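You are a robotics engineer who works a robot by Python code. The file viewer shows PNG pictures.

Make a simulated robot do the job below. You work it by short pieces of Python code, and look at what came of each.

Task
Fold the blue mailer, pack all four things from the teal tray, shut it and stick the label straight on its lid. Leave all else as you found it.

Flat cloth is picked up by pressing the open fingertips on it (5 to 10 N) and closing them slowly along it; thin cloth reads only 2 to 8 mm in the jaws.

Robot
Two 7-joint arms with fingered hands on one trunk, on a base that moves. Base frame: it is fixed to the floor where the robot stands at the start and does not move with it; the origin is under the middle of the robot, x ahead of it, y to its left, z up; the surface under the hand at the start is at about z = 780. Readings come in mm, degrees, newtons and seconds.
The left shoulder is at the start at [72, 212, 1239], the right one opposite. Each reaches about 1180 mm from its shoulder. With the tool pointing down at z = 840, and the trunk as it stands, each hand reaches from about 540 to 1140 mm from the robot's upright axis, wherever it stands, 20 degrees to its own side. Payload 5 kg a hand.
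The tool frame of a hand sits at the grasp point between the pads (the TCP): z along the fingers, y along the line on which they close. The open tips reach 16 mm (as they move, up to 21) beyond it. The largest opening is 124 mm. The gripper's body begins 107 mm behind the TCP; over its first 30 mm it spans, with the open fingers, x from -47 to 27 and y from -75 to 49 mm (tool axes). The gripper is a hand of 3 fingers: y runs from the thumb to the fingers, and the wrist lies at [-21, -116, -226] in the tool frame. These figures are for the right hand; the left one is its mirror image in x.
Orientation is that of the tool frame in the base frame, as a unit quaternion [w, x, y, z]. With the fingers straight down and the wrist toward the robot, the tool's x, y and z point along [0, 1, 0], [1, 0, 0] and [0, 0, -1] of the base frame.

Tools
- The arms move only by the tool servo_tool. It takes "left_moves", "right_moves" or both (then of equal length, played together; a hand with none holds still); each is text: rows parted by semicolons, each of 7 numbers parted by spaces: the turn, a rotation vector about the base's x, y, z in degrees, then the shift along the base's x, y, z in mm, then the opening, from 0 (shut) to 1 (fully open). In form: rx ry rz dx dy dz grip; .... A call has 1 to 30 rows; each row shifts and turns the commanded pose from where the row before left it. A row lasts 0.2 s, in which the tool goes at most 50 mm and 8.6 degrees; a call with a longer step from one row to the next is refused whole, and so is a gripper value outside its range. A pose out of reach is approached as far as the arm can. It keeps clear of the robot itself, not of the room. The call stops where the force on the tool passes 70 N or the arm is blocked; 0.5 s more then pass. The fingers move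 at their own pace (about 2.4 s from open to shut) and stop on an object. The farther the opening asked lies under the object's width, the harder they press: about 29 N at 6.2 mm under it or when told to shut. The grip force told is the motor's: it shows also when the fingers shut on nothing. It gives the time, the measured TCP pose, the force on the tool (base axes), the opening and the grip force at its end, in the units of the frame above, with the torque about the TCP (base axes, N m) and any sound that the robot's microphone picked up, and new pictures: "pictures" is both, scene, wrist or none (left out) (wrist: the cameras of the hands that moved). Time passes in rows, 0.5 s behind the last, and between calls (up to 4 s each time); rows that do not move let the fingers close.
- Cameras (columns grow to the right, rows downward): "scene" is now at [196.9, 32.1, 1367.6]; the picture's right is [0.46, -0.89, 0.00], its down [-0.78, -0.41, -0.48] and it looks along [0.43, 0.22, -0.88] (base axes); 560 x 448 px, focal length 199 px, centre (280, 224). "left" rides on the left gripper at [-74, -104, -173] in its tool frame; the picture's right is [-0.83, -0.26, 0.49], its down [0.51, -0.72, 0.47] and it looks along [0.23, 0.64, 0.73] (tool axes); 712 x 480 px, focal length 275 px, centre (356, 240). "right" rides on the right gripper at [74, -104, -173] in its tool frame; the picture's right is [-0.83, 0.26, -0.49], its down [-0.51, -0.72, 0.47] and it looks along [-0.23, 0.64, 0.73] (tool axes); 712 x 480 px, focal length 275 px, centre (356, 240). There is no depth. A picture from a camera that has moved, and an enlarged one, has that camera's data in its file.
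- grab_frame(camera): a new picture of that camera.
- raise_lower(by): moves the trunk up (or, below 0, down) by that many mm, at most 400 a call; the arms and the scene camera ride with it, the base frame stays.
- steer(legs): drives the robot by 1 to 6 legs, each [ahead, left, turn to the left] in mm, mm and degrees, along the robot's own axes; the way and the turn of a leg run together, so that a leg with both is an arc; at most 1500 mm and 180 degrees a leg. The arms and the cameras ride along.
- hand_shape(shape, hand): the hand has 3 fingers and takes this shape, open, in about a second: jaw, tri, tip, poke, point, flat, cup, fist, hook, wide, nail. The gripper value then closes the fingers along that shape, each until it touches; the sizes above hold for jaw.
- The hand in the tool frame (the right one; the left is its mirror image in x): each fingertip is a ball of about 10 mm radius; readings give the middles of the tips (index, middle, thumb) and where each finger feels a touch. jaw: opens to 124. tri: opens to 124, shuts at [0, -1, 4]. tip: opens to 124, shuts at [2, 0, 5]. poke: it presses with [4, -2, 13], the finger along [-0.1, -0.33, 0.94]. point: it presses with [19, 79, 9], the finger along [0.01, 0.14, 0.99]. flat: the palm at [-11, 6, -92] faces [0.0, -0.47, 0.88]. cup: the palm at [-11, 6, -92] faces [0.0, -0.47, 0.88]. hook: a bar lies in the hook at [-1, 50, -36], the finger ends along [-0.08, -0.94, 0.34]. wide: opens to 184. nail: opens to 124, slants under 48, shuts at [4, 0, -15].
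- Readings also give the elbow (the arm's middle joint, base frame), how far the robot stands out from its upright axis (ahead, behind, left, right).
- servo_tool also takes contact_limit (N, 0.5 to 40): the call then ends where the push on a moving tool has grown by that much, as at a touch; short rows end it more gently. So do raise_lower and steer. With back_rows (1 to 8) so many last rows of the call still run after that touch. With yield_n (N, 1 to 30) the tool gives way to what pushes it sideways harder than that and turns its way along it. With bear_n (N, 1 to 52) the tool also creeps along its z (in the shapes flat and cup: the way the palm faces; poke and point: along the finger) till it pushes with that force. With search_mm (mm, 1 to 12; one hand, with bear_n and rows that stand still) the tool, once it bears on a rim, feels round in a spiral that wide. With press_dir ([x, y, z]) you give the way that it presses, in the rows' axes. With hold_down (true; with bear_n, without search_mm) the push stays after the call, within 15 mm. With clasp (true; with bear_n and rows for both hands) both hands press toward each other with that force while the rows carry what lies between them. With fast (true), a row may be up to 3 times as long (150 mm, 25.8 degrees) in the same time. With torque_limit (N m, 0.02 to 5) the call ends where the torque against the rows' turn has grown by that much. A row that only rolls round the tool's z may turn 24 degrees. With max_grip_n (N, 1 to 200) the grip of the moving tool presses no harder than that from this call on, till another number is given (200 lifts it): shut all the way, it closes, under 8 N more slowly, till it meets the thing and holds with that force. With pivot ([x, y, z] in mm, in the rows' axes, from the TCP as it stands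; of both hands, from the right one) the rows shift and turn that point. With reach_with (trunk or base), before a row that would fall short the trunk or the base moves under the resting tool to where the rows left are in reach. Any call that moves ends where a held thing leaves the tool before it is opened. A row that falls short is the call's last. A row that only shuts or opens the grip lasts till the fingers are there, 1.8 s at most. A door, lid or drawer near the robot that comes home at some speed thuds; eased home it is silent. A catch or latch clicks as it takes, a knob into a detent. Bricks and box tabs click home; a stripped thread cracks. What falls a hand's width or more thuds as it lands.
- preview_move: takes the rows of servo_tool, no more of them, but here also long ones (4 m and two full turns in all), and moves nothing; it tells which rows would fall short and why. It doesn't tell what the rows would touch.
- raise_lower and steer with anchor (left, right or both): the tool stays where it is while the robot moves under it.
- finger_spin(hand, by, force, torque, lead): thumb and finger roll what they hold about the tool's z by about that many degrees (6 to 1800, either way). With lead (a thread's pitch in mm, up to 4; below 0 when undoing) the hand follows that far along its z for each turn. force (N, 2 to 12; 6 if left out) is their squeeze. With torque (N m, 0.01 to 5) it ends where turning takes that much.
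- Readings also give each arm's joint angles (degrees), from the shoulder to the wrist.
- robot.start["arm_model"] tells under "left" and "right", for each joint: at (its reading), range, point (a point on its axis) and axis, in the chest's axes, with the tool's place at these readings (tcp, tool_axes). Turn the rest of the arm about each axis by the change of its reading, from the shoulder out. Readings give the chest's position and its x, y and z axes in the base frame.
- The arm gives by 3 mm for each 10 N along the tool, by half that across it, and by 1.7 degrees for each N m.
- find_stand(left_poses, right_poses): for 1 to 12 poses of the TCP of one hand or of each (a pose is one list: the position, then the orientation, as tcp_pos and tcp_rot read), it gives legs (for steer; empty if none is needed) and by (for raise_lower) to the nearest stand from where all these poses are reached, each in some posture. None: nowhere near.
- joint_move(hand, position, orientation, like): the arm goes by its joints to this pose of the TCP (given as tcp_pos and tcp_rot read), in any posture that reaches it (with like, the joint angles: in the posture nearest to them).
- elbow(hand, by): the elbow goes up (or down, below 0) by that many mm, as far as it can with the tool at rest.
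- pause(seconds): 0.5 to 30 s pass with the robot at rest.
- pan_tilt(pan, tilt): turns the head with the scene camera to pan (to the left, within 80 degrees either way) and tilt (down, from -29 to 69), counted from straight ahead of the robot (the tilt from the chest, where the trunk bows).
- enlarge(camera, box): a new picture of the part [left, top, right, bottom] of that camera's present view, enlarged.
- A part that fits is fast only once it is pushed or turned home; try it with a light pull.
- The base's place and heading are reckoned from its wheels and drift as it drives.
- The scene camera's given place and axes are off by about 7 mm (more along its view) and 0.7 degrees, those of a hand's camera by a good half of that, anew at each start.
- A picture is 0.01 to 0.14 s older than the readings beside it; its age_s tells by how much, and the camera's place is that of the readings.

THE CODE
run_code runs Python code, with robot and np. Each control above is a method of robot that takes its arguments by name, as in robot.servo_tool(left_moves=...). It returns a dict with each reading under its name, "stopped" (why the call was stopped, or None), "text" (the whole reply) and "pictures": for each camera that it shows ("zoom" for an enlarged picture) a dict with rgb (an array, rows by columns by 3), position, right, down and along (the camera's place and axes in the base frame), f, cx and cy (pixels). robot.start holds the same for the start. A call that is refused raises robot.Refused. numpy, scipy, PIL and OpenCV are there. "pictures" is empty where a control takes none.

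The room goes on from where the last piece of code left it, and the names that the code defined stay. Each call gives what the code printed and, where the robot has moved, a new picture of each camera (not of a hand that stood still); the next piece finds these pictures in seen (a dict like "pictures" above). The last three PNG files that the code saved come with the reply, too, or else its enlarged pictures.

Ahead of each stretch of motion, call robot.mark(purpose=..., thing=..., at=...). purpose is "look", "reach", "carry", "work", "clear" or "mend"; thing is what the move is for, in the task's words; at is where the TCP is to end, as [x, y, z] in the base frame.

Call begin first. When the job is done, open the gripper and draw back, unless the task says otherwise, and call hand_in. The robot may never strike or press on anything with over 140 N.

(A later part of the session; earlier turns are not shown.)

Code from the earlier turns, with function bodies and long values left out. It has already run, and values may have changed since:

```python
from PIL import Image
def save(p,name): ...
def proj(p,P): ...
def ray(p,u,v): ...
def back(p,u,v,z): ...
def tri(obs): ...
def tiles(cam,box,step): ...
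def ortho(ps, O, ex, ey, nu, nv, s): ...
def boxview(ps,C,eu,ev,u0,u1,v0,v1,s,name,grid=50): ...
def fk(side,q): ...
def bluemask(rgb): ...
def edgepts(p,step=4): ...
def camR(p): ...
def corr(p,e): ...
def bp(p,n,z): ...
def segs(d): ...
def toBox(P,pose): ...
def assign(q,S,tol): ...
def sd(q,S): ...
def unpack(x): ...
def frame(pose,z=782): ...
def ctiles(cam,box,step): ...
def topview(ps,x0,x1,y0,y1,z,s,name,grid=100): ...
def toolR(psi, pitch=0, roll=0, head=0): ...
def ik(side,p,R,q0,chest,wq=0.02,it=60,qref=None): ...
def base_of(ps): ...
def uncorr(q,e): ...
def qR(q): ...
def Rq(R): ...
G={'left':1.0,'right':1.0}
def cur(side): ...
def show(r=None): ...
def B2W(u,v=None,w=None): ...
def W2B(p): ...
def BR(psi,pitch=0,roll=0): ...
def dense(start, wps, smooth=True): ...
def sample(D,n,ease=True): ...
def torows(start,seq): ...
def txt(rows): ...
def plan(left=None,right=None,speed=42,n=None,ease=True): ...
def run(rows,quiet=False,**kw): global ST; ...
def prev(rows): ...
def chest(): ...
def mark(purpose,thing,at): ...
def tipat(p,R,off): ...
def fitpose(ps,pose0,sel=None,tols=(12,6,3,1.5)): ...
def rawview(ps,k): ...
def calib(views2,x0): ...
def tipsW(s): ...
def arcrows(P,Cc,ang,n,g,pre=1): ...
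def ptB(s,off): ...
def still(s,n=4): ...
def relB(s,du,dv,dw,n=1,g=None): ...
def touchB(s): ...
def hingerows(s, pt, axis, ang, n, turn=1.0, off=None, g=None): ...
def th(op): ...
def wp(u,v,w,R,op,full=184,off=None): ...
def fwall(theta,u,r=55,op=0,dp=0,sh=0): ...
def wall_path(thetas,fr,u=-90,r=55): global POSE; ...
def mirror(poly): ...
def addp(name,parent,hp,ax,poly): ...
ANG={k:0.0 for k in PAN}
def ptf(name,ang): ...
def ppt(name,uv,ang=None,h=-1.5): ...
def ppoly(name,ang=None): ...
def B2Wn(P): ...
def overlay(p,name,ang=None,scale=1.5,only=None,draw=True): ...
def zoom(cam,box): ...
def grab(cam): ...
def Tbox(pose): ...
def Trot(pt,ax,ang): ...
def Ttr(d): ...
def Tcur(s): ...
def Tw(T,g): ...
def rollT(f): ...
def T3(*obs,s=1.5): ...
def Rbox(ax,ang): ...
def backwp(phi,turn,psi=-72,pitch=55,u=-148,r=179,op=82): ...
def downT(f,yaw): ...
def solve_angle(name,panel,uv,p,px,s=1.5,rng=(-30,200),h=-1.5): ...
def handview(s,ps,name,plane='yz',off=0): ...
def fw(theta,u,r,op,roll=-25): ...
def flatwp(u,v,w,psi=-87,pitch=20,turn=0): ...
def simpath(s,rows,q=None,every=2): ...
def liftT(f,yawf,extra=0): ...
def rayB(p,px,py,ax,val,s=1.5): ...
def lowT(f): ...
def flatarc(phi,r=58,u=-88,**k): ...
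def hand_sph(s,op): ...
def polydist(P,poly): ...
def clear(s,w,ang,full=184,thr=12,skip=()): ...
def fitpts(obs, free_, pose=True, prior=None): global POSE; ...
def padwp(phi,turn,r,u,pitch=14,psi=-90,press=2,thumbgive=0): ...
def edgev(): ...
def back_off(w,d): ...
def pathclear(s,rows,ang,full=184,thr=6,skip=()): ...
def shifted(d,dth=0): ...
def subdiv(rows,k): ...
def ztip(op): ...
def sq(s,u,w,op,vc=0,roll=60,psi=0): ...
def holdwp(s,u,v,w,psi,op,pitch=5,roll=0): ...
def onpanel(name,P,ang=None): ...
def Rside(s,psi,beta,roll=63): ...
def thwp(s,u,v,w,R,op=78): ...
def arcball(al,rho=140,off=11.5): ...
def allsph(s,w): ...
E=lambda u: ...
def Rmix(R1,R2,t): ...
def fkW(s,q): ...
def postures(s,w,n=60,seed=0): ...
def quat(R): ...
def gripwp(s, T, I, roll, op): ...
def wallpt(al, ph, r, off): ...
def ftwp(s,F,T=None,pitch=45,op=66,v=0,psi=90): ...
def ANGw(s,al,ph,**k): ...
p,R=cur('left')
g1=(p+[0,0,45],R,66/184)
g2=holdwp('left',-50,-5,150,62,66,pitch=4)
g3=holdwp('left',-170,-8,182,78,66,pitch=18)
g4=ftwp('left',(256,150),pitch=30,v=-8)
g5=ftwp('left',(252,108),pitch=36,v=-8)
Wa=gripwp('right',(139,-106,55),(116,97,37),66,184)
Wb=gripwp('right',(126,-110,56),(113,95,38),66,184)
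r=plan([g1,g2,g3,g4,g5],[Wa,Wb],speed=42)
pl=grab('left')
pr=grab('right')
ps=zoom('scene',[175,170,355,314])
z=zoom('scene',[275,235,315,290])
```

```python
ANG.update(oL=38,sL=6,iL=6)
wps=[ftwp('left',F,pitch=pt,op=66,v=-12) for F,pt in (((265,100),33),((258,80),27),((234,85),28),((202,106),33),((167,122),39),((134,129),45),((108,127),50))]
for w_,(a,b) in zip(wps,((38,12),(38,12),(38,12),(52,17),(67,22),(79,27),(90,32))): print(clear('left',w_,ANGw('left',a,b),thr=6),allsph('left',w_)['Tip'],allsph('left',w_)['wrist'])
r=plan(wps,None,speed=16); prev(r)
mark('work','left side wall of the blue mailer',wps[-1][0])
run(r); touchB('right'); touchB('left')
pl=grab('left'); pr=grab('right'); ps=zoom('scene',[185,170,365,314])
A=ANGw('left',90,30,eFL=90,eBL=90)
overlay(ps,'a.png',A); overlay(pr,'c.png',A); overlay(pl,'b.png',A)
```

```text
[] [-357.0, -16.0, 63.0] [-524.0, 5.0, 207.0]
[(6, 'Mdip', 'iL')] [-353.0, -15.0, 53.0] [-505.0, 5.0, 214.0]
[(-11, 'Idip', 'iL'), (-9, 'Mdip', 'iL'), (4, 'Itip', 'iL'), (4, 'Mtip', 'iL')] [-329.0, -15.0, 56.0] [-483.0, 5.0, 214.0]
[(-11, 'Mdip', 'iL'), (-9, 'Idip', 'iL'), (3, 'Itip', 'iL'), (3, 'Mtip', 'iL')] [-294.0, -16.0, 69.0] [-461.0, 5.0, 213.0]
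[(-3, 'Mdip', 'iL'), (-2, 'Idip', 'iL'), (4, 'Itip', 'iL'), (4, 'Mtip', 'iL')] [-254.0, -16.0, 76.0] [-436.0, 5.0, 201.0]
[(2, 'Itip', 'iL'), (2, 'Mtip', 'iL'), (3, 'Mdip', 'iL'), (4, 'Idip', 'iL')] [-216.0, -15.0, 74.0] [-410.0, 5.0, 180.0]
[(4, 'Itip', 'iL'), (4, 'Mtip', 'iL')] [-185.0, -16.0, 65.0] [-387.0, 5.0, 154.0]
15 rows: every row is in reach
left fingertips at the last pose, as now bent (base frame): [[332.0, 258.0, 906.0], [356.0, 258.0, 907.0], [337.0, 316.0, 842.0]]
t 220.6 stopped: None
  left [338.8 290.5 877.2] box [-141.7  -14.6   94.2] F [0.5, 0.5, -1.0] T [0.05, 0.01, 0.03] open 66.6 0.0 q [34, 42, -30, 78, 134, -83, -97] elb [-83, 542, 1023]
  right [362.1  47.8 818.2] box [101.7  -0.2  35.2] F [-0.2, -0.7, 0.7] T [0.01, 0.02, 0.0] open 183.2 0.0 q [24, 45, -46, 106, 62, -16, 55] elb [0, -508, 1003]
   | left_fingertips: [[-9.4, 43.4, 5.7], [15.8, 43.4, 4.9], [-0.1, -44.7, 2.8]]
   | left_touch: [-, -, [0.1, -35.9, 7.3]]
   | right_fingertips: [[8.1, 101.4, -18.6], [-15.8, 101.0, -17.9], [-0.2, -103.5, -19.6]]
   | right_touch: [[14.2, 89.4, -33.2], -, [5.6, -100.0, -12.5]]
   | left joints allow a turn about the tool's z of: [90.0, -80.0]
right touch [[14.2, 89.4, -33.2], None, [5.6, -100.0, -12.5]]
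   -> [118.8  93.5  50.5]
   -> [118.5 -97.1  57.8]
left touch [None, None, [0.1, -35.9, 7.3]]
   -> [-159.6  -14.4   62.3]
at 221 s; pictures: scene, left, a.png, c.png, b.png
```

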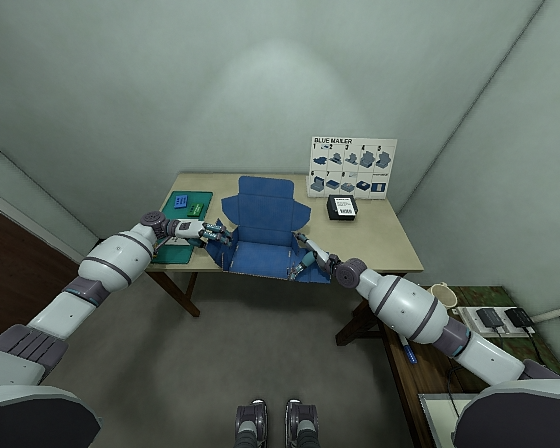

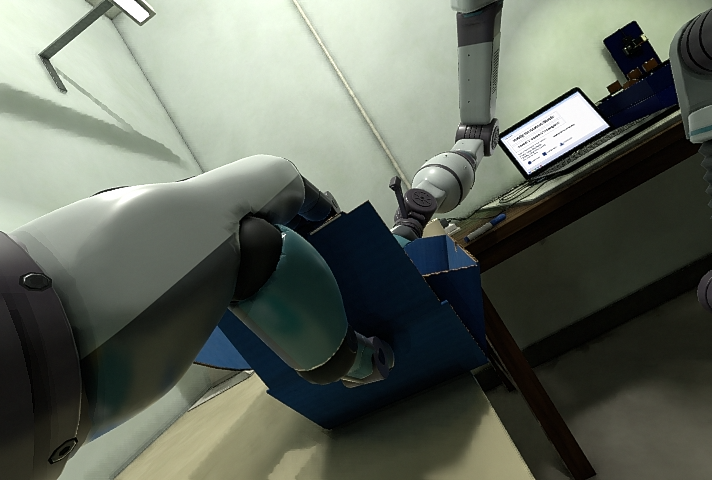

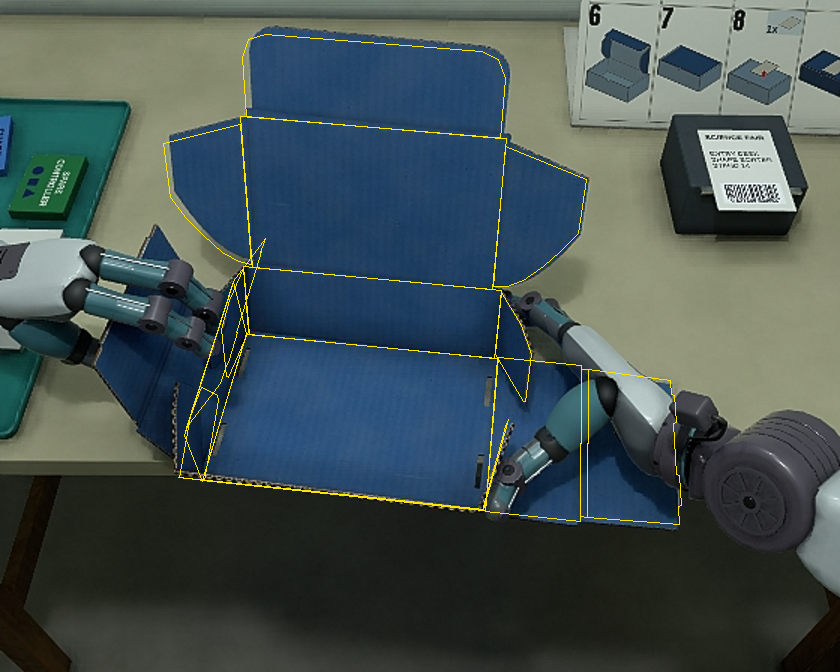

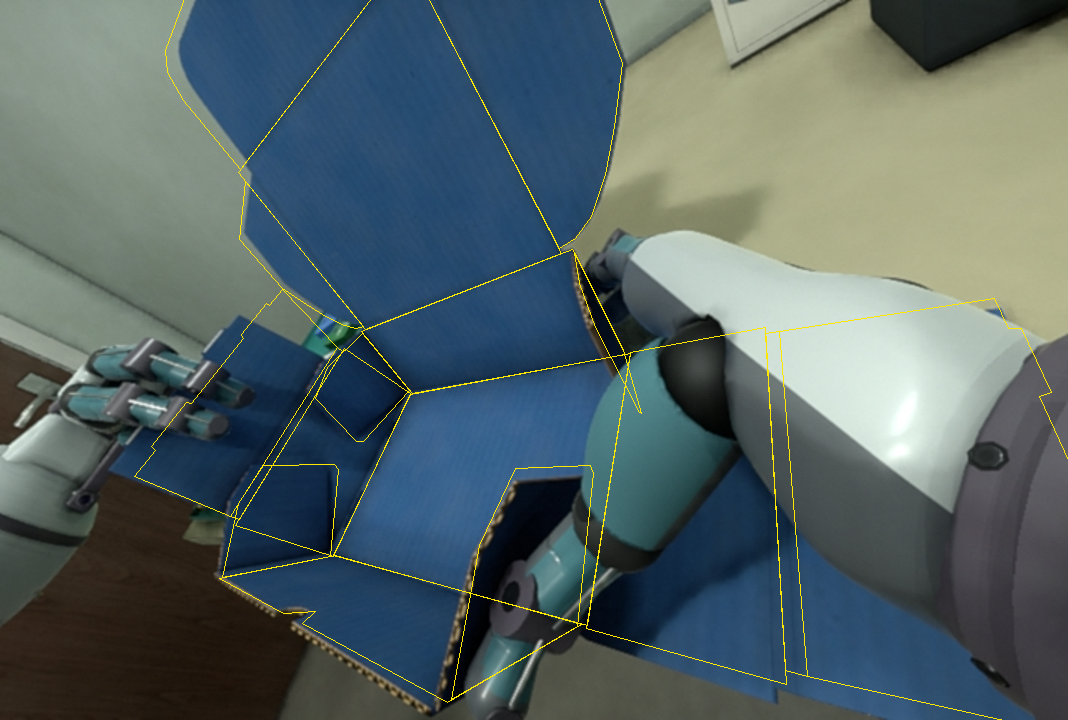

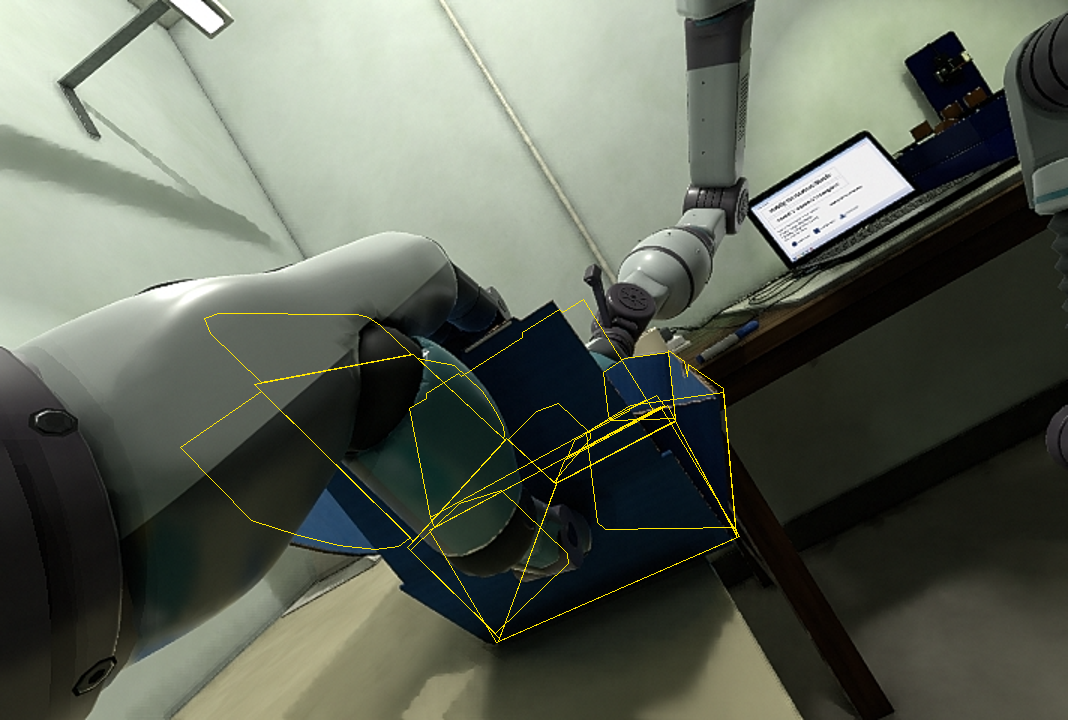

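```python
wps=[ftwp('left',F,pitch=pt,op=66,v=-12) for F,pt in (((165,132),42),((230,143),34),((276,128),30),((282,98),27),((274,76),26))]
print(allsph('left',wps[-1]))
r=plan(wps,None,speed=28); prev(r)
mark('mend','left side wall of the blue mailer',wps[-1][0])
run(r); touchB('right'); touchB('left')
pl=grab('left'); pr=grab('right'); ps=zoom('scene',[175,170,355,314])
A=ANGw('left',38,10)
overlay(ps,'a.png',A); overlay(pr,'c.png',A); overlay(pl,'b.png',A)
```

```text
{'Ttip': [-352.0, -15.0, 39.0], 'Tip': [-370.0, -15.0, 51.0], 'Tmcp': [-390.0, -15.0, 91.0], 'Tbase': [-395.0, -16.0, 123.0], 'Itip': [-274.0, -24.0, 76.0], 'Idip': [-267.0, -24.0, 93.0], 'Ipip': [-278.0, -24.0, 126.0], 'Imcp': [-319.0, -26.0, 166.0], 'Mtip': [-274.0, 1.0, 76.0], 'Mdip': [-265.0, 1.0, 94.0], 'Mpip': [-274.0, 1.0, 128.0], 'Mmcp': [-319.0, 4.0, 166.0], 'palm': [-355.0, -11.0, 162.0], 'palm2': [-417.0, -5.0, 168.0], 'cuff': [-451.0, 5.0, 180.0], 'wrist': [-518.0, 5.0, 214.0], 'brk': [-465.0, -60.0, 175.0], 'cam': [-484.0, -90.0, 172.0]}
10 rows: every row is in reach
left fingertips at the last pose, as now bent (base frame): [[324.0, 421.0, 860.0], [349.0, 422.0, 859.0], [330.0, 501.0, 822.0]]
t 223.1 stopped: None
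  left [331.7 462.  843.3] box [-313.3  -15.4   60.3] F [0.3, 0.2, -0.7] T [0.01, -0.03, -0.04] open 66.3 0.0 q [41, 52, -33, 71, 121, -88, -100] elb [-80, 598, 1090]
  right [361.8  48.  817.7] box [101.5  -0.5  34.7] F [1.3, 0.8, 0.7] T [0.02, 0.02, 0.01] open 183.8 0.1 q [24, 45, -46, 106, 62, -16, 55] elb [-1, -506, 1004]
   | left_fingertips: [[-9.4, 43.4, 5.7], [15.8, 43.4, 4.9], [0.2, -44.3, 3.0]]
   | right_fingertips: [[8.6, 101.0, -19.0], [-15.8, 101.0, -17.9], [-0.2, -103.5, -19.6]]
   | left joints allow a turn about the tool's z of: [90.0, -80.0]
right touch None
left touch None
at 223 s; pictures: scene, left, a.png, c.png, b.png
```

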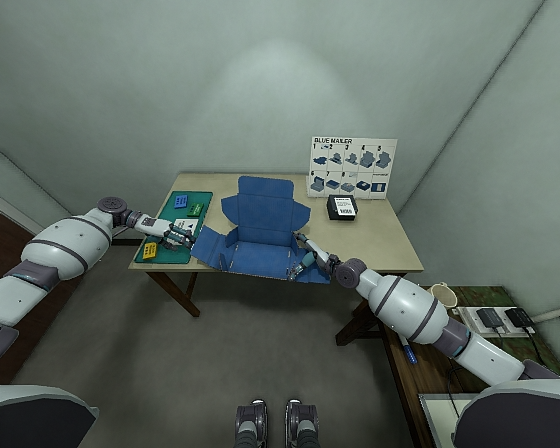

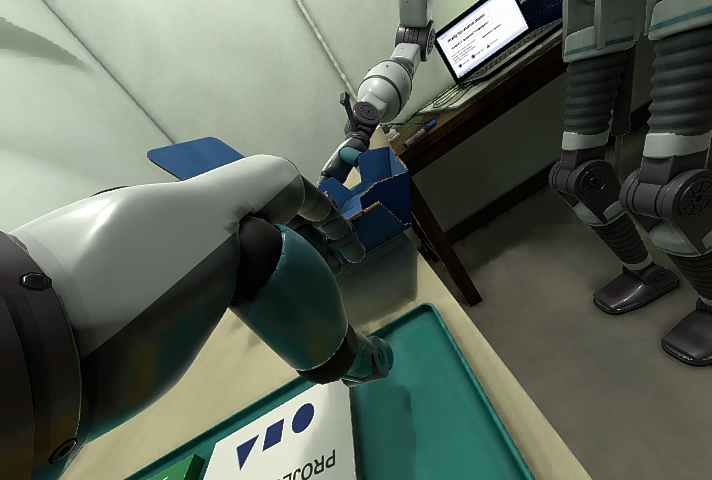

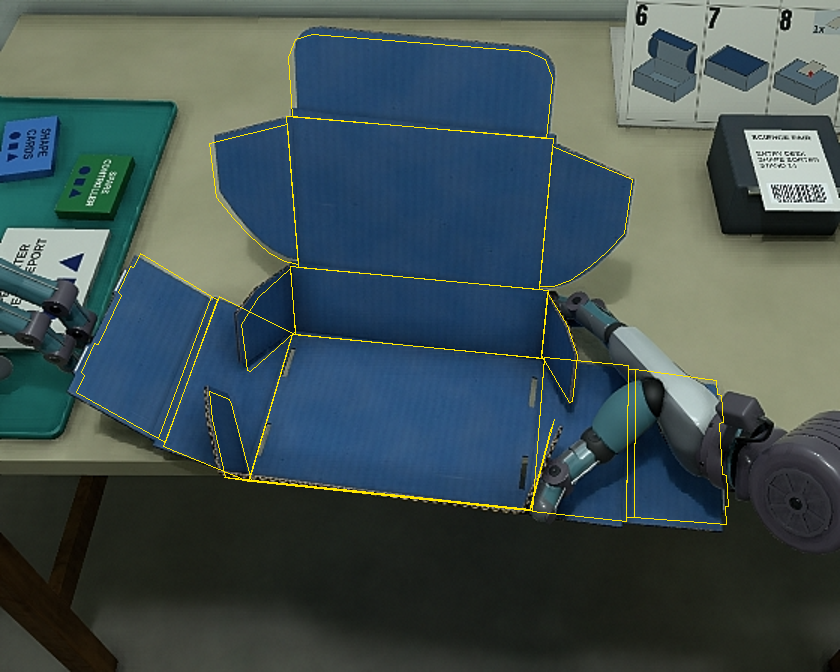

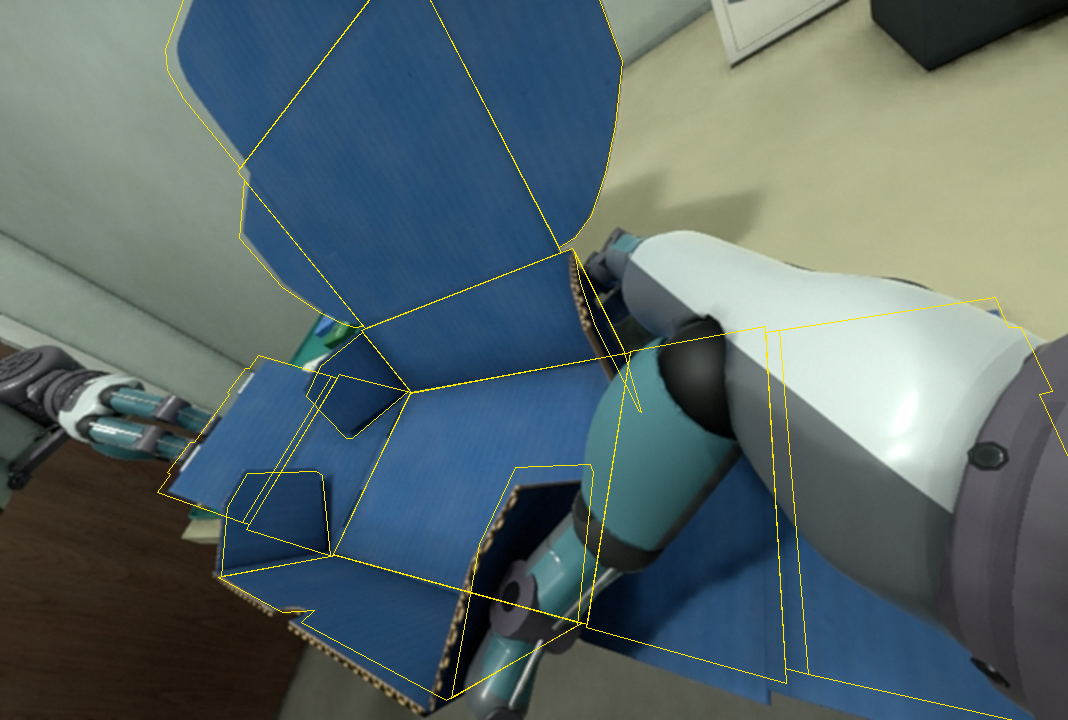

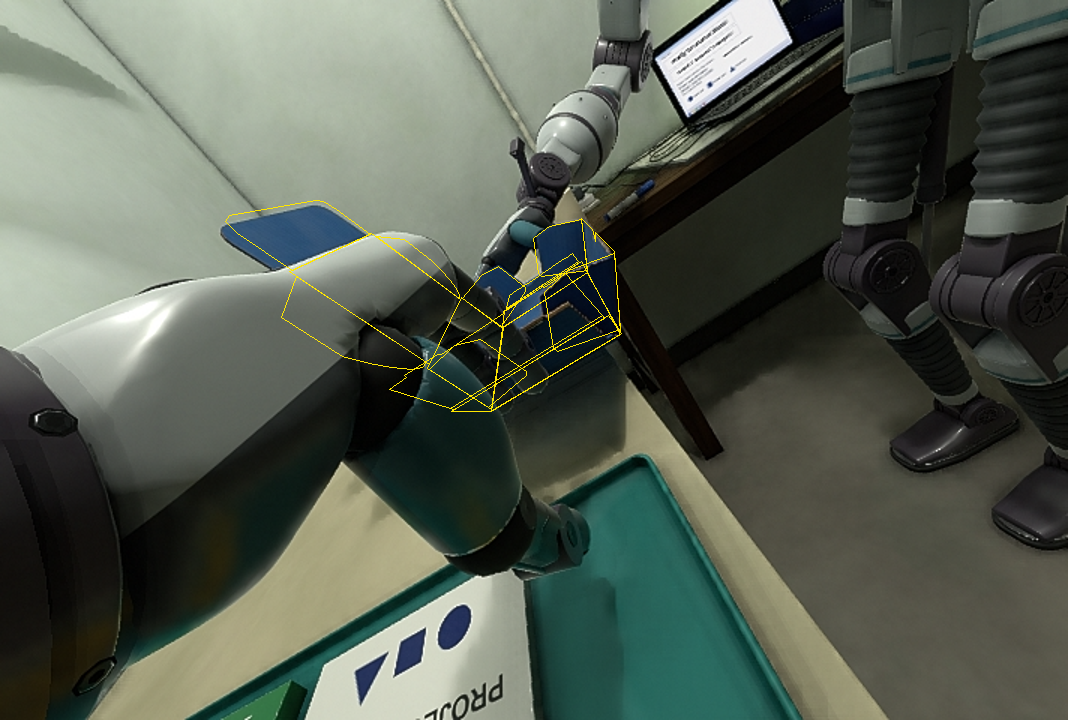

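```python
wps=[ftwp('left',F,pitch=pt,op=66,v=v) for F,pt,v in (((262,70),29,-20),((240,74),32,-26),((208,96),36,-27),((172,114),40,-27),((138,125),45,-27),((110,126),50,-27))]
r=plan(wps,None,speed=16)
mark('work','left side wall of the blue mailer',wps[-1][0])
run(r); touchB('right'); touchB('left')
pl=grab('left'); pr=grab('right'); ps=zoom('scene',[185,170,365,314])
A=ANGw('left',90,30,eFL=90,eBL=90)
overlay(ps,'a.png',A); overlay(pr,'c.png',A); overlay(pl,'b.png',A)
```

```text
t 225.9 stopped: None
  left [321.  289.8 881.6] box [-141.6  -32.4   98.6] F [0.1, 1.6, 0.6] T [-0.03, -0.05, -0.02] open 65.8 0.0 q [32, 43, -28, 81, 135, -83, -97] elb [-100, 547, 1022]
  right [362.   47.1 818.4] box [102.4  -0.3  35.4] F [1.0, -1.1, 0.0] T [0.0, 0.01, 0.03] open 183.9 0.2 q [24, 45, -46, 106, 62, -16, 55] elb [2, -507, 1003]
   | left_fingertips: [[-7.7, 41.5, 5.3], [15.8, 43.4, 4.9], [0.2, -44.3, 3.0]]
   | left_touch: [[-13.0, 44.4, 16.8], -, -]
   | right_fingertips: [[8.2, 101.2, -18.3], [-15.8, 101.0, -17.9], [-0.2, -103.5, -19.6]]
   | right_touch: [[15.1, 89.4, -32.4], -, [4.3, -99.2, -11.9]]
   | left joints allow a turn about the tool's z of: [90.0, -80.0]
right touch [[15.1, 89.4, -32.4], None, [4.3, -99.2, -11.9]]
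   -> [118.4  93.3  51.2]
   -> [119.2 -96.6  56.5]
left touch [[-13.0, 44.4, 16.8], None, None]
   -> [-100.2  -45.3  121.9]
at 226 s; pictures: scene, left, a.png, c.png, b.png
```

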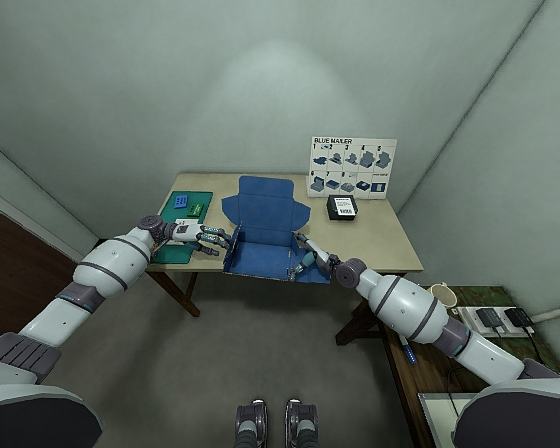

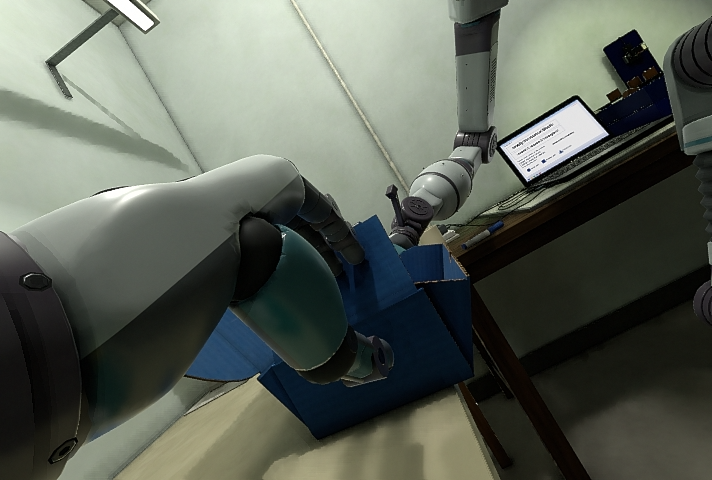

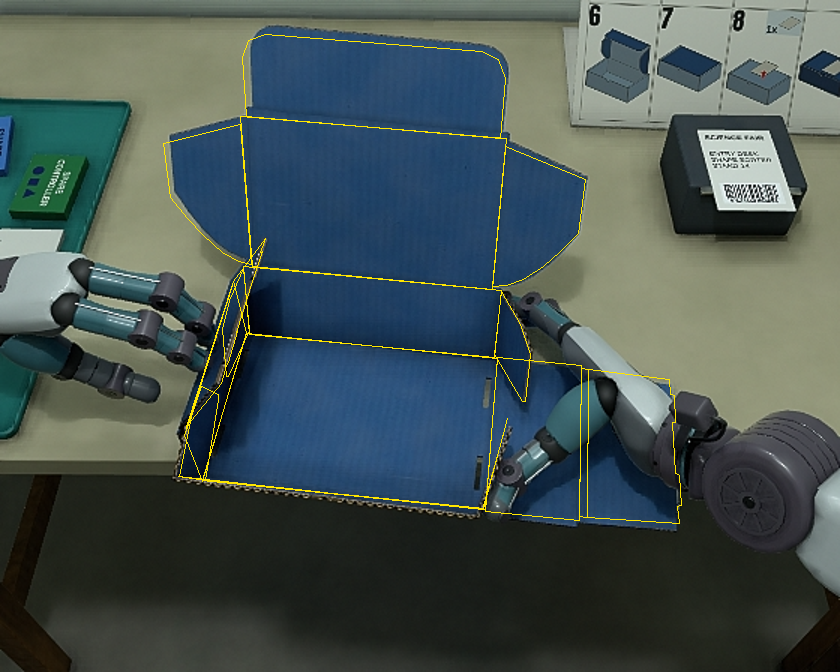

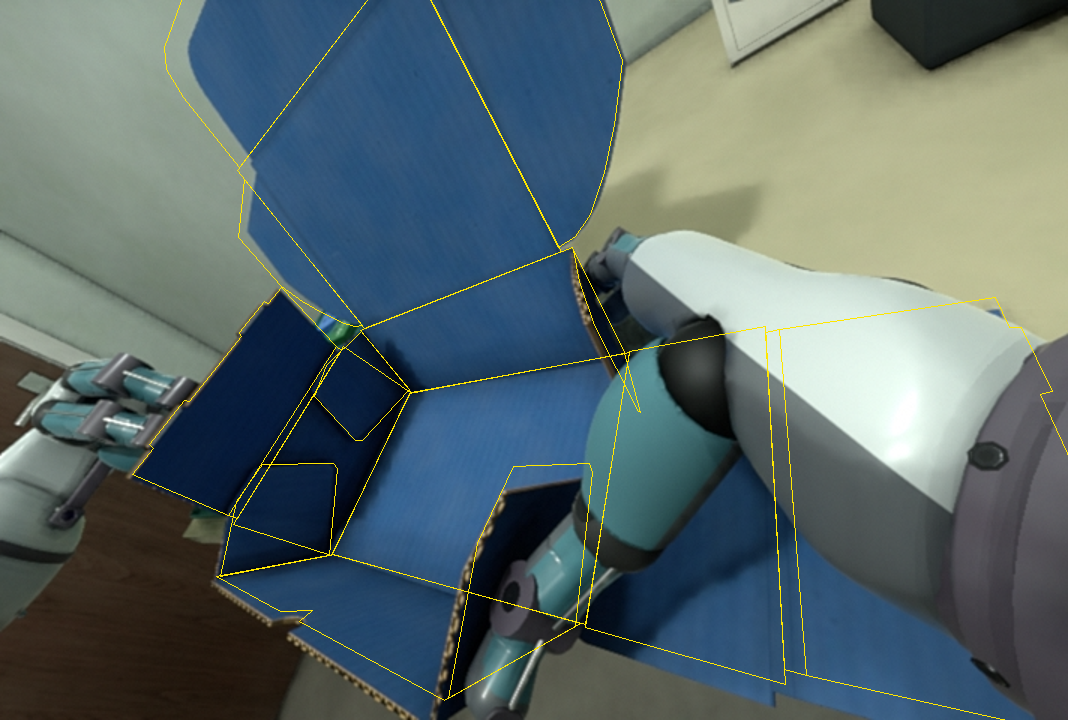

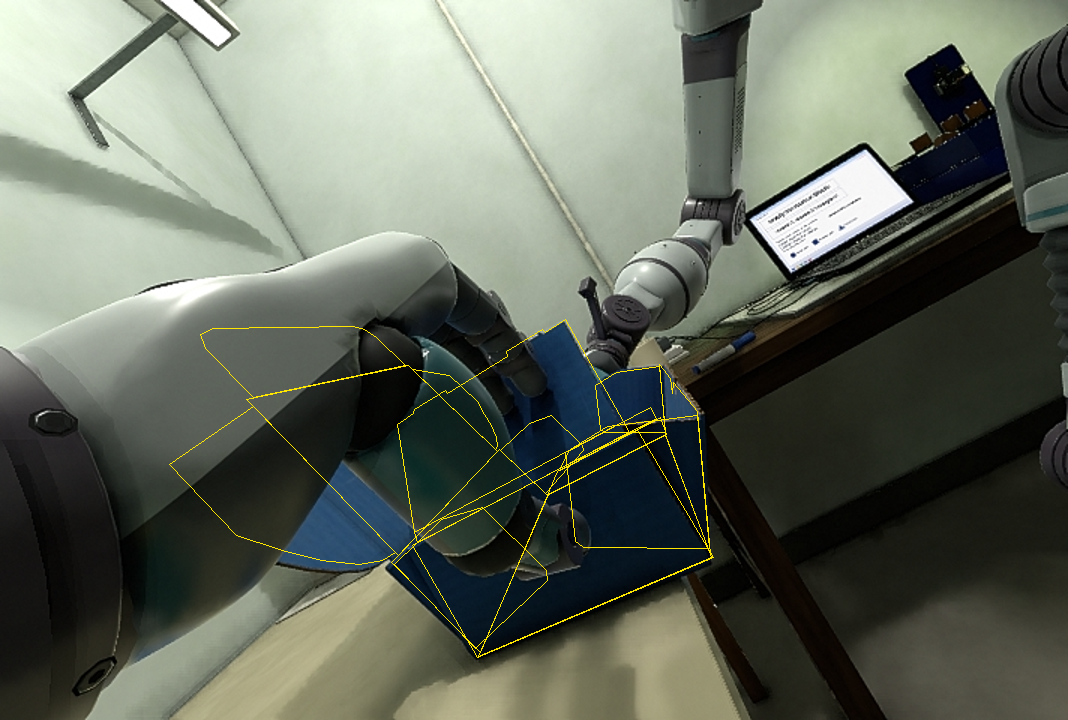

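```python
wl=ftwp('left',(95,121),(131.5,57),v=-26); print(wl[2]*184)
rl=plan([wl],None,n=5)['left']
mark('work','left side wall of the blue mailer',wl[0])
run({'left':np.vstack([rl,[[0,0,0,0,0,0,wl[2]]]*2])}); touchB('left'); touchB('right')
a=relB('right',8,1,8,8); a[:,6]=np.linspace(180,160,8)/184
a=np.vstack([a,[[0,0,0,0,0,0,160/184]]*3])
mark('work','front and back walls of the blue mailer',cur('right')[0]+a[:,3:6].sum(0))
run({'right':a}); touchB('right'); touchB('left'); print([W2B(t).round(1) for t in tipsW('right')])
pl=grab('left'); pr=grab('right'); ps=zoom('scene',[185,170,365,314])
A=ANGw('left',90,48,eFL=90,eBL=90,F=85,B=85)
overlay(ps,'a.png',A); overlay(pr,'c.png',A); overlay(pl,'b.png',A)
```

```text
52.676658447570766
t 227.8 stopped: None
  left [325.7 267.3 873.9] box [-119.   -28.5   90.9] F [0.6, 1.5, 0.9] T [-0.09, 0.04, 0.01] open 53.3 0.0 q [31, 38, -27, 75, 141, -87, -102] elb [-93, 515, 995]
  right [361.9  47.1 818.5] box [102.4  -0.4  35.5] F [-0.1, -1.8, -1.0] T [0.03, -0.01, 0.01] open 183.8 0.0 q [24, 45, -46, 106, 62, -16, 55] elb [0, -506, 1006]
   | left_mean force: [-0.09, 1.33, 1.03]
   | left_fingertips: [[-7.8, 37.6, 4.9], [16.5, 35.9, 4.2], [-0.4, -37.4, 4.0]]
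   | left_touch: [[-12.9, 38.4, 17.2], [9.7, 33.2, 16.4], -]
   | right_mean force: [-0.05, -1.32, -0.19]
   | right_fingertips: [[8.2, 101.2, -18.3], [-15.8, 101.0, -17.9], [-0.2, -103.5, -19.6]]
   | right_touch: [[14.0, 89.7, -34.2], -, [4.7, -100.3, -11.6]]
   | left joints allow a turn about the tool's z of: [90.0, -100.0]
left touch [[-12.9, 38.4, 17.2], [9.7, 33.2, 16.4], None]
   -> [-85.1 -41.4 115.9]
   -> [-88.4 -18.8 111.9]
right touch [[14.0, 89.7, -34.2], None, [4.7, -100.3, -11.6]]
   -> [120.5  93.6  51.1]
   -> [118.7 -97.8  56.8]
t 230.5 stopped: None
  left [325.7 267.2 873.9] box [-118.9  -28.5   90.9] F [-0.5, 1.2, 1.5] T [-0.08, 0.01, -0.04] open 52.0 0.0 q [31, 38, -27, 75, 141, -87, -102] elb [-93, 515, 995]
  right [362.6  39.9 824.9] box [1.096e+02 1.000e-01 4.190e+01] F [0.6, -1.9, -0.6] T [0.04, 0.06, -0.01] open 171.5 5.2 q [24, 46, -45, 107, 62, -16, 55] elb [-3, -513, 1010]
   | left_mean force: [-0.41, 1.17, 0.55]
   | left_fingertips: [[-7.5, 35.8, 4.4], [16.5, 35.9, 4.2], [-0.4, -37.4, 4.0]]
   | left_touch: [[-13.0, 38.2, 16.1], -, -]
   | right_mean force: [0.29, -1.23, -0.88]
   | right_fingertips: [[7.8, 91.8, -11.7], [-15.6, 94.0, -12.1], [0.1, -91.6, -12.2]]
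   | right_touch: [[12.8, 82.5, -26.3], -, [3.5, -90.5, -4.1]]
   | right joints allow a turn about the tool's z of: [150.0, 0.0]
right touch [[12.8, 82.5, -26.3], None, [3.5, -90.5, -4.1]]
   -> [121.6  86.   53.7]
   -> [119.  -88.6  58.2]
left touch [[-13.0, 38.2, 16.1], None, None]
   -> [-86.  -41.6 116.2]
[array([109.7,  92.9,  42. ]), array([119.7,  93.2,  20.8]), array([127.9, -89. ,  58.6])]
at 230 s; pictures: scene, right, left, a.png, c.png, b.png
```

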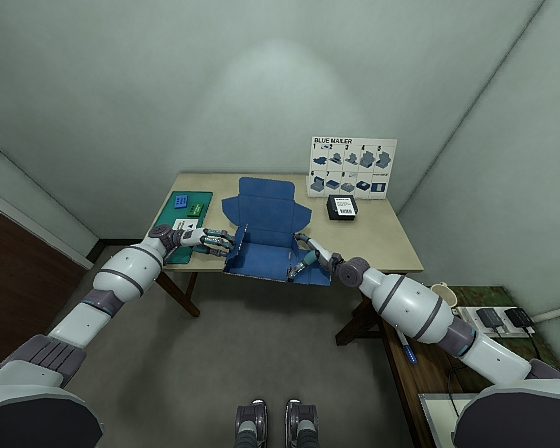

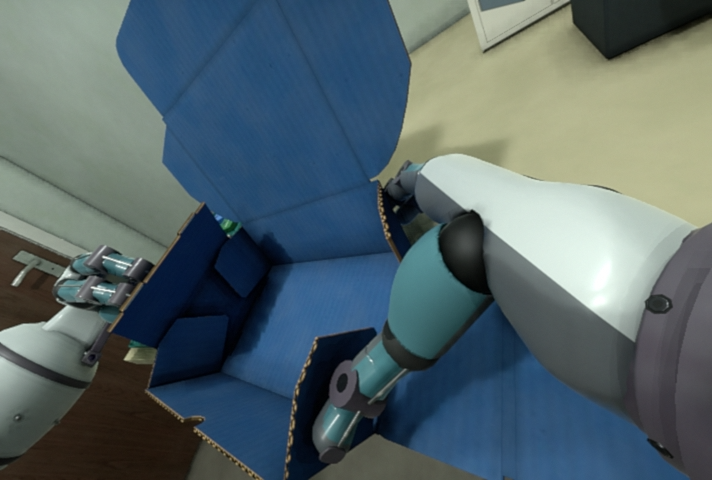

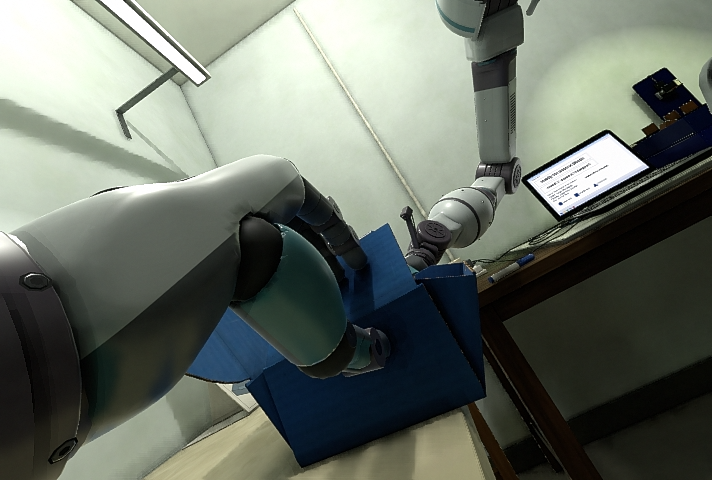

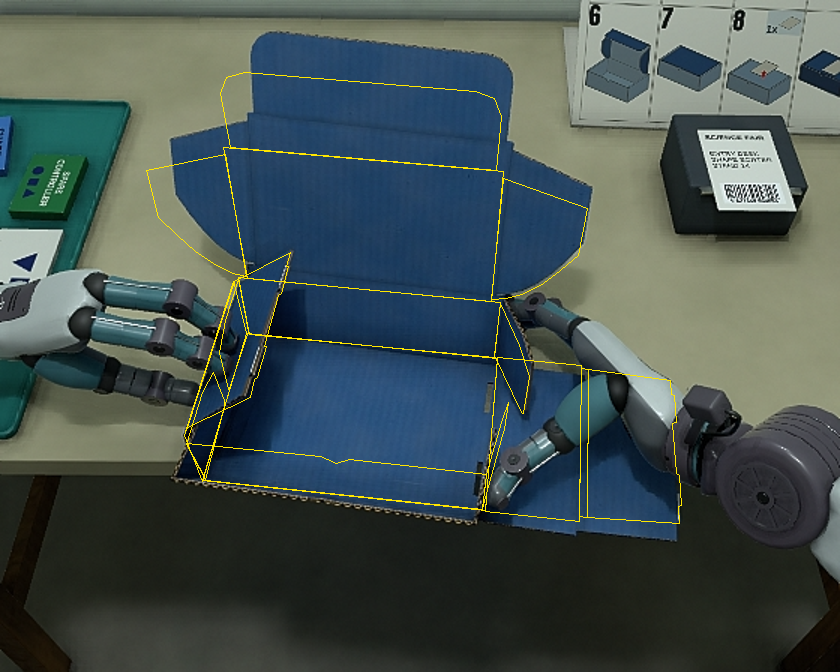

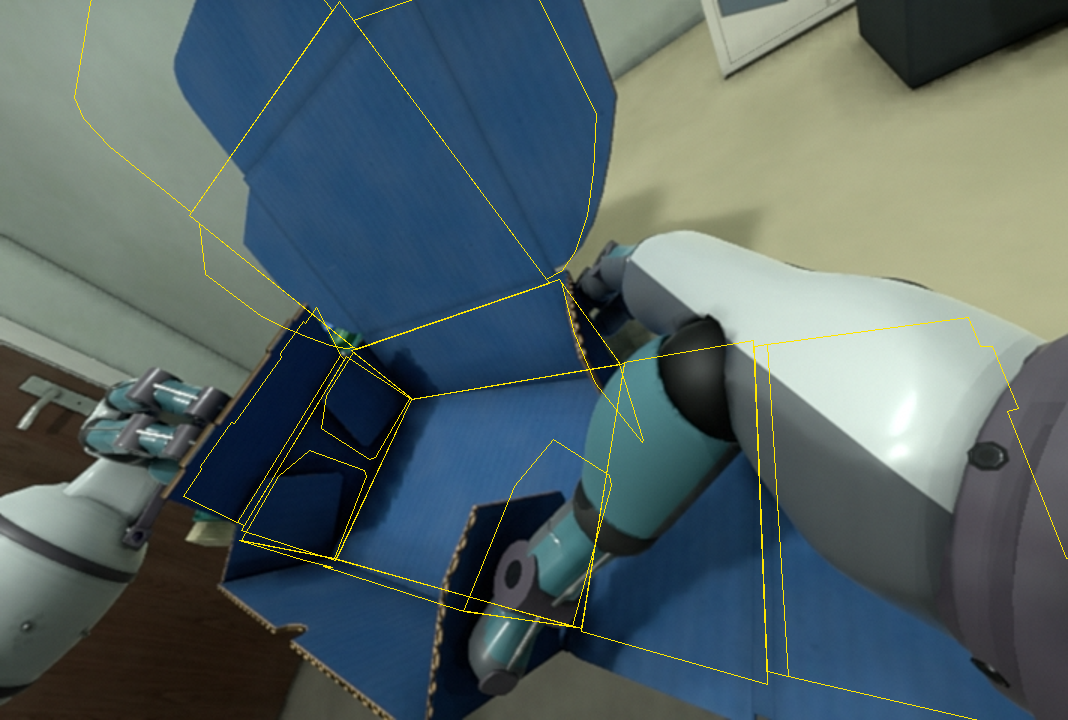

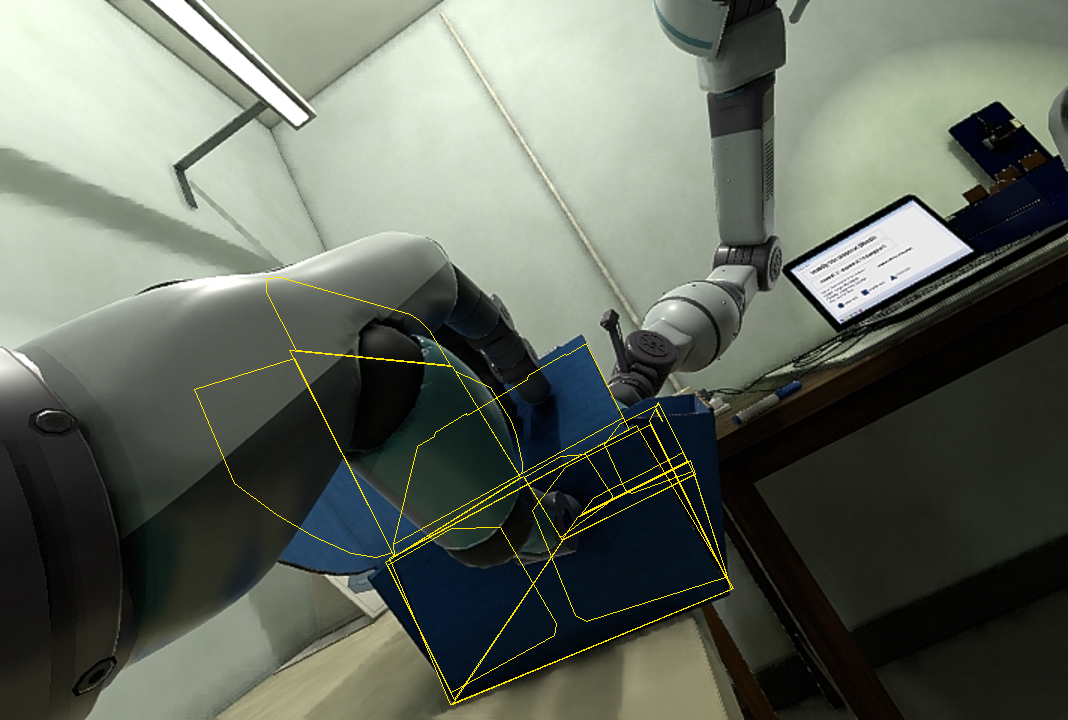

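```python
pl=grab('left'); pr=grab('right'); ps=zoom('scene',[185,170,365,314])
overlay(ps,'a.png',A,draw=False); overlay(pr,'c.png',A,draw=False); overlay(pl,'b.png',A,draw=False)
```

```text
at 230 s; pictures: a.png, c.png, b.png
```

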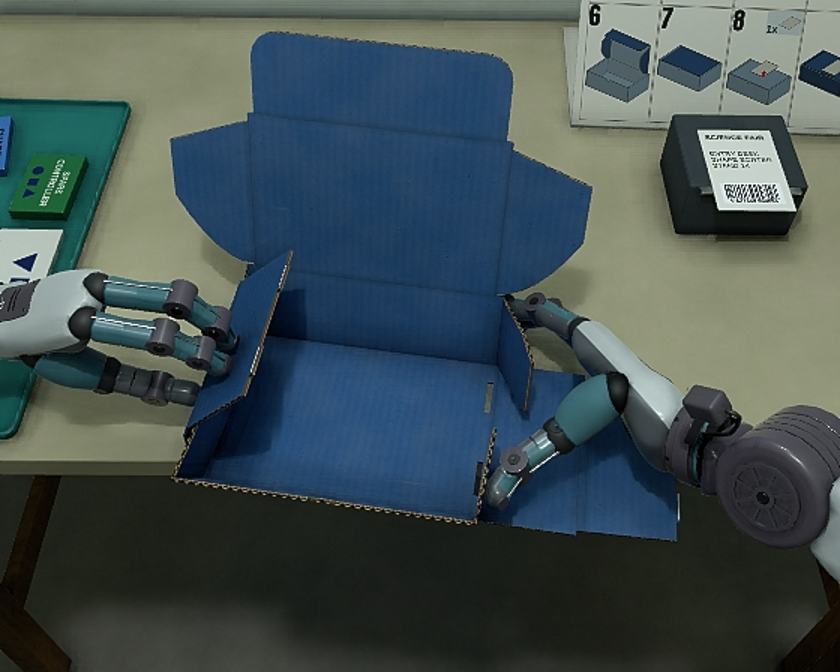

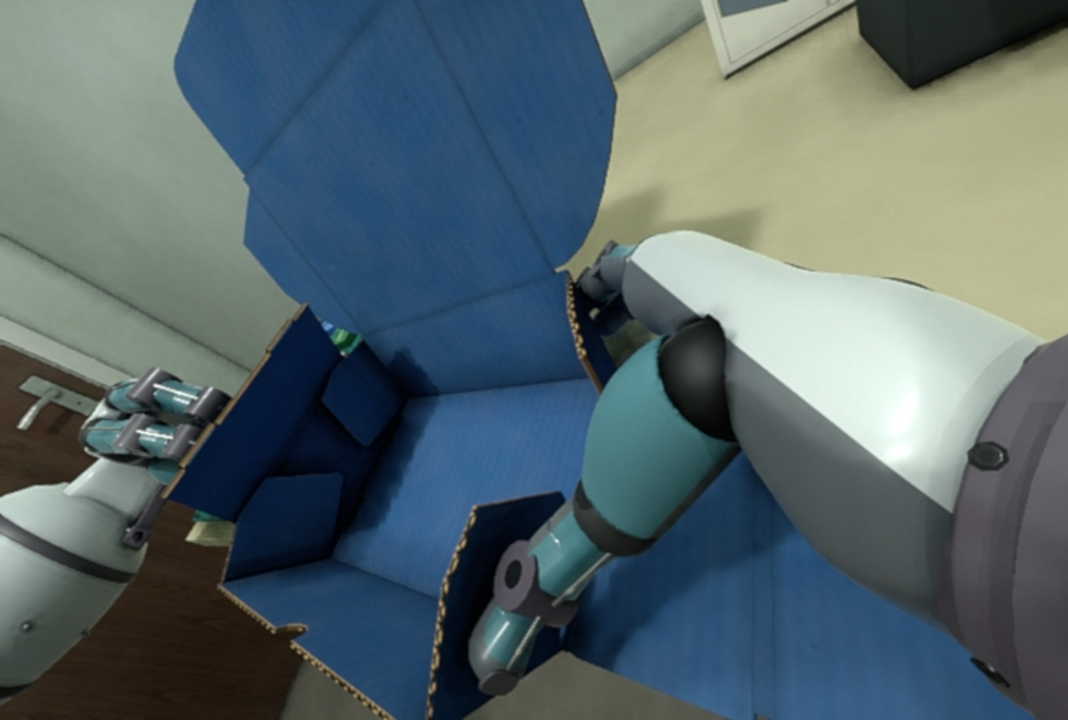

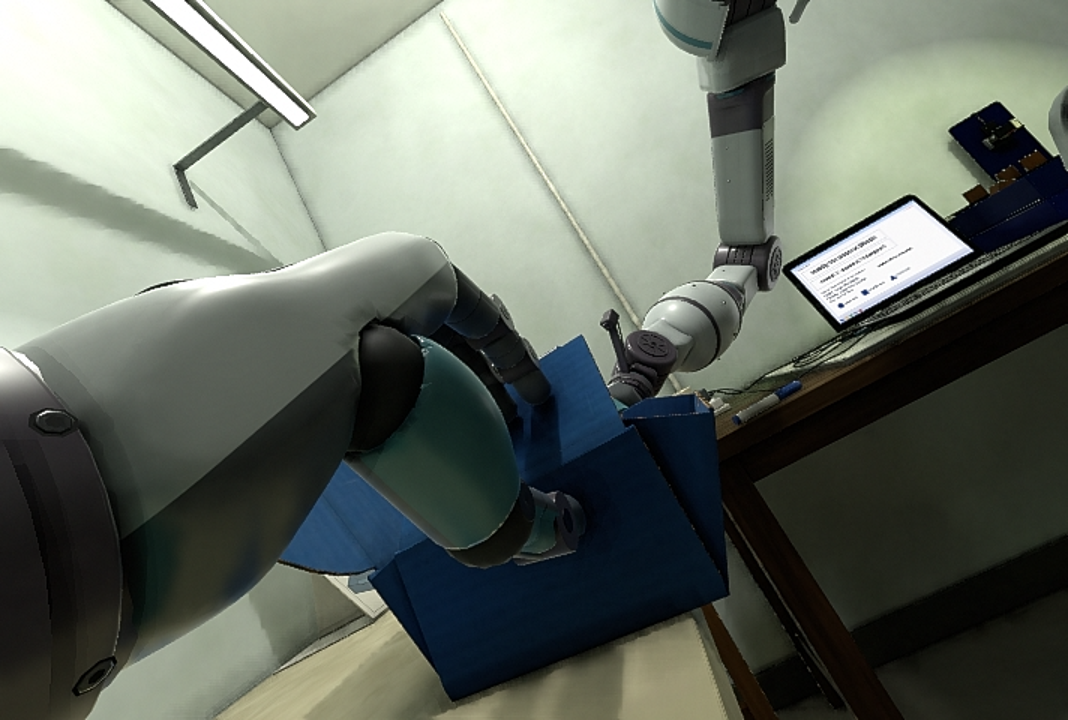

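```python
ANG.update(F=62,B=73,oL=90,sL=22,iL=22,eFL=90,eBL=90,eFR=85)
fitpts([(ps,488,397,'base',(113.7,40)),(ps,479,478,'base',(113.7,-40)),(ps,676,541,'iR',(280.5,-70.4)),(ps,576,536,'oR',(198.5,-77.3)),(pr,756,715,'sR',(198.5,-73.3)),(pl,728,594,'oL',(-120.3,-77.3)),(pl,451,701,'oL',(-120.3,77.3)),
(pr,220,585,'F',(-117.3,-153.8)),(ps,174,478,'F',(-117.3,-153.8)),(ps,477,523,'F',(117.3,-153.8)),(pl,714,412,'F',(-117.3,-153.8)),(ps,248,113,'lid',(-109.5,303)),(ps,514,143,'lid',(109.5,303)),(pr,474,507,'eFR',(189,-136)),(pr,568,271,'B',(117.3,154)),(pl,369,578,'B',(-117.3,152)),
(ps,245,397,'iL',(-280.5,-70.4)),(ps,290,252,'iL',(-280.5,70.4)),(pl,633,427,'oL',(-198.5,-77.3)),(pl,394,556,'oL',(-198.5,77.3)),(pr,166,497,'iL',(-280.5,-70.4)),(pr,306,306,'iL',(-280.5,70.4)),(pl,582,336,'iL',(-280.5,-70.4))],['F','B','eFR','oL','iL'])
edgev(); touchB('right'); touchB('left')
for s in ('left','right'): print([W2B(t).round(1) for t in tipsW(s)])
```

```text
pose [ 3.542e+02  1.498e+02 -2.000e-01] {'F': 63.4, 'B': 71.5, 'eFR': 89.2, 'oL': 92.0, 'iL': 18.9} res [1.9 1.  0.6 0.8 2.  2.8 1.1 3.3 1.8 1.1 2.1 0.8 0.9 0.9 2.2 2.3 2.7 1.2
 1.3 0.7 2.6 2.8 1.1]
edge v [-67. -37.  -7.]
right touch [[12.8, 82.5, -26.3], None, [3.5, -90.5, -4.1]]
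   -> [118.2  95.2  53.7]
   -> [122.8 -79.3  58.2]
left touch [[-13.0, 38.2, 16.1], None, None]
   -> [-84.  -40.7 116.2]
[array([-95.6, -35.7, 119.9]), array([-96.7, -11.7, 120.2]), array([-132.2,  -29.8,   56.4])]
[array([106.1, 101.7,  42. ]), array([116.1, 102.4,  20.8]), array([131.7, -79.3,  58.6])]
at 230 s; pictures: none, as the robot has not moved
```

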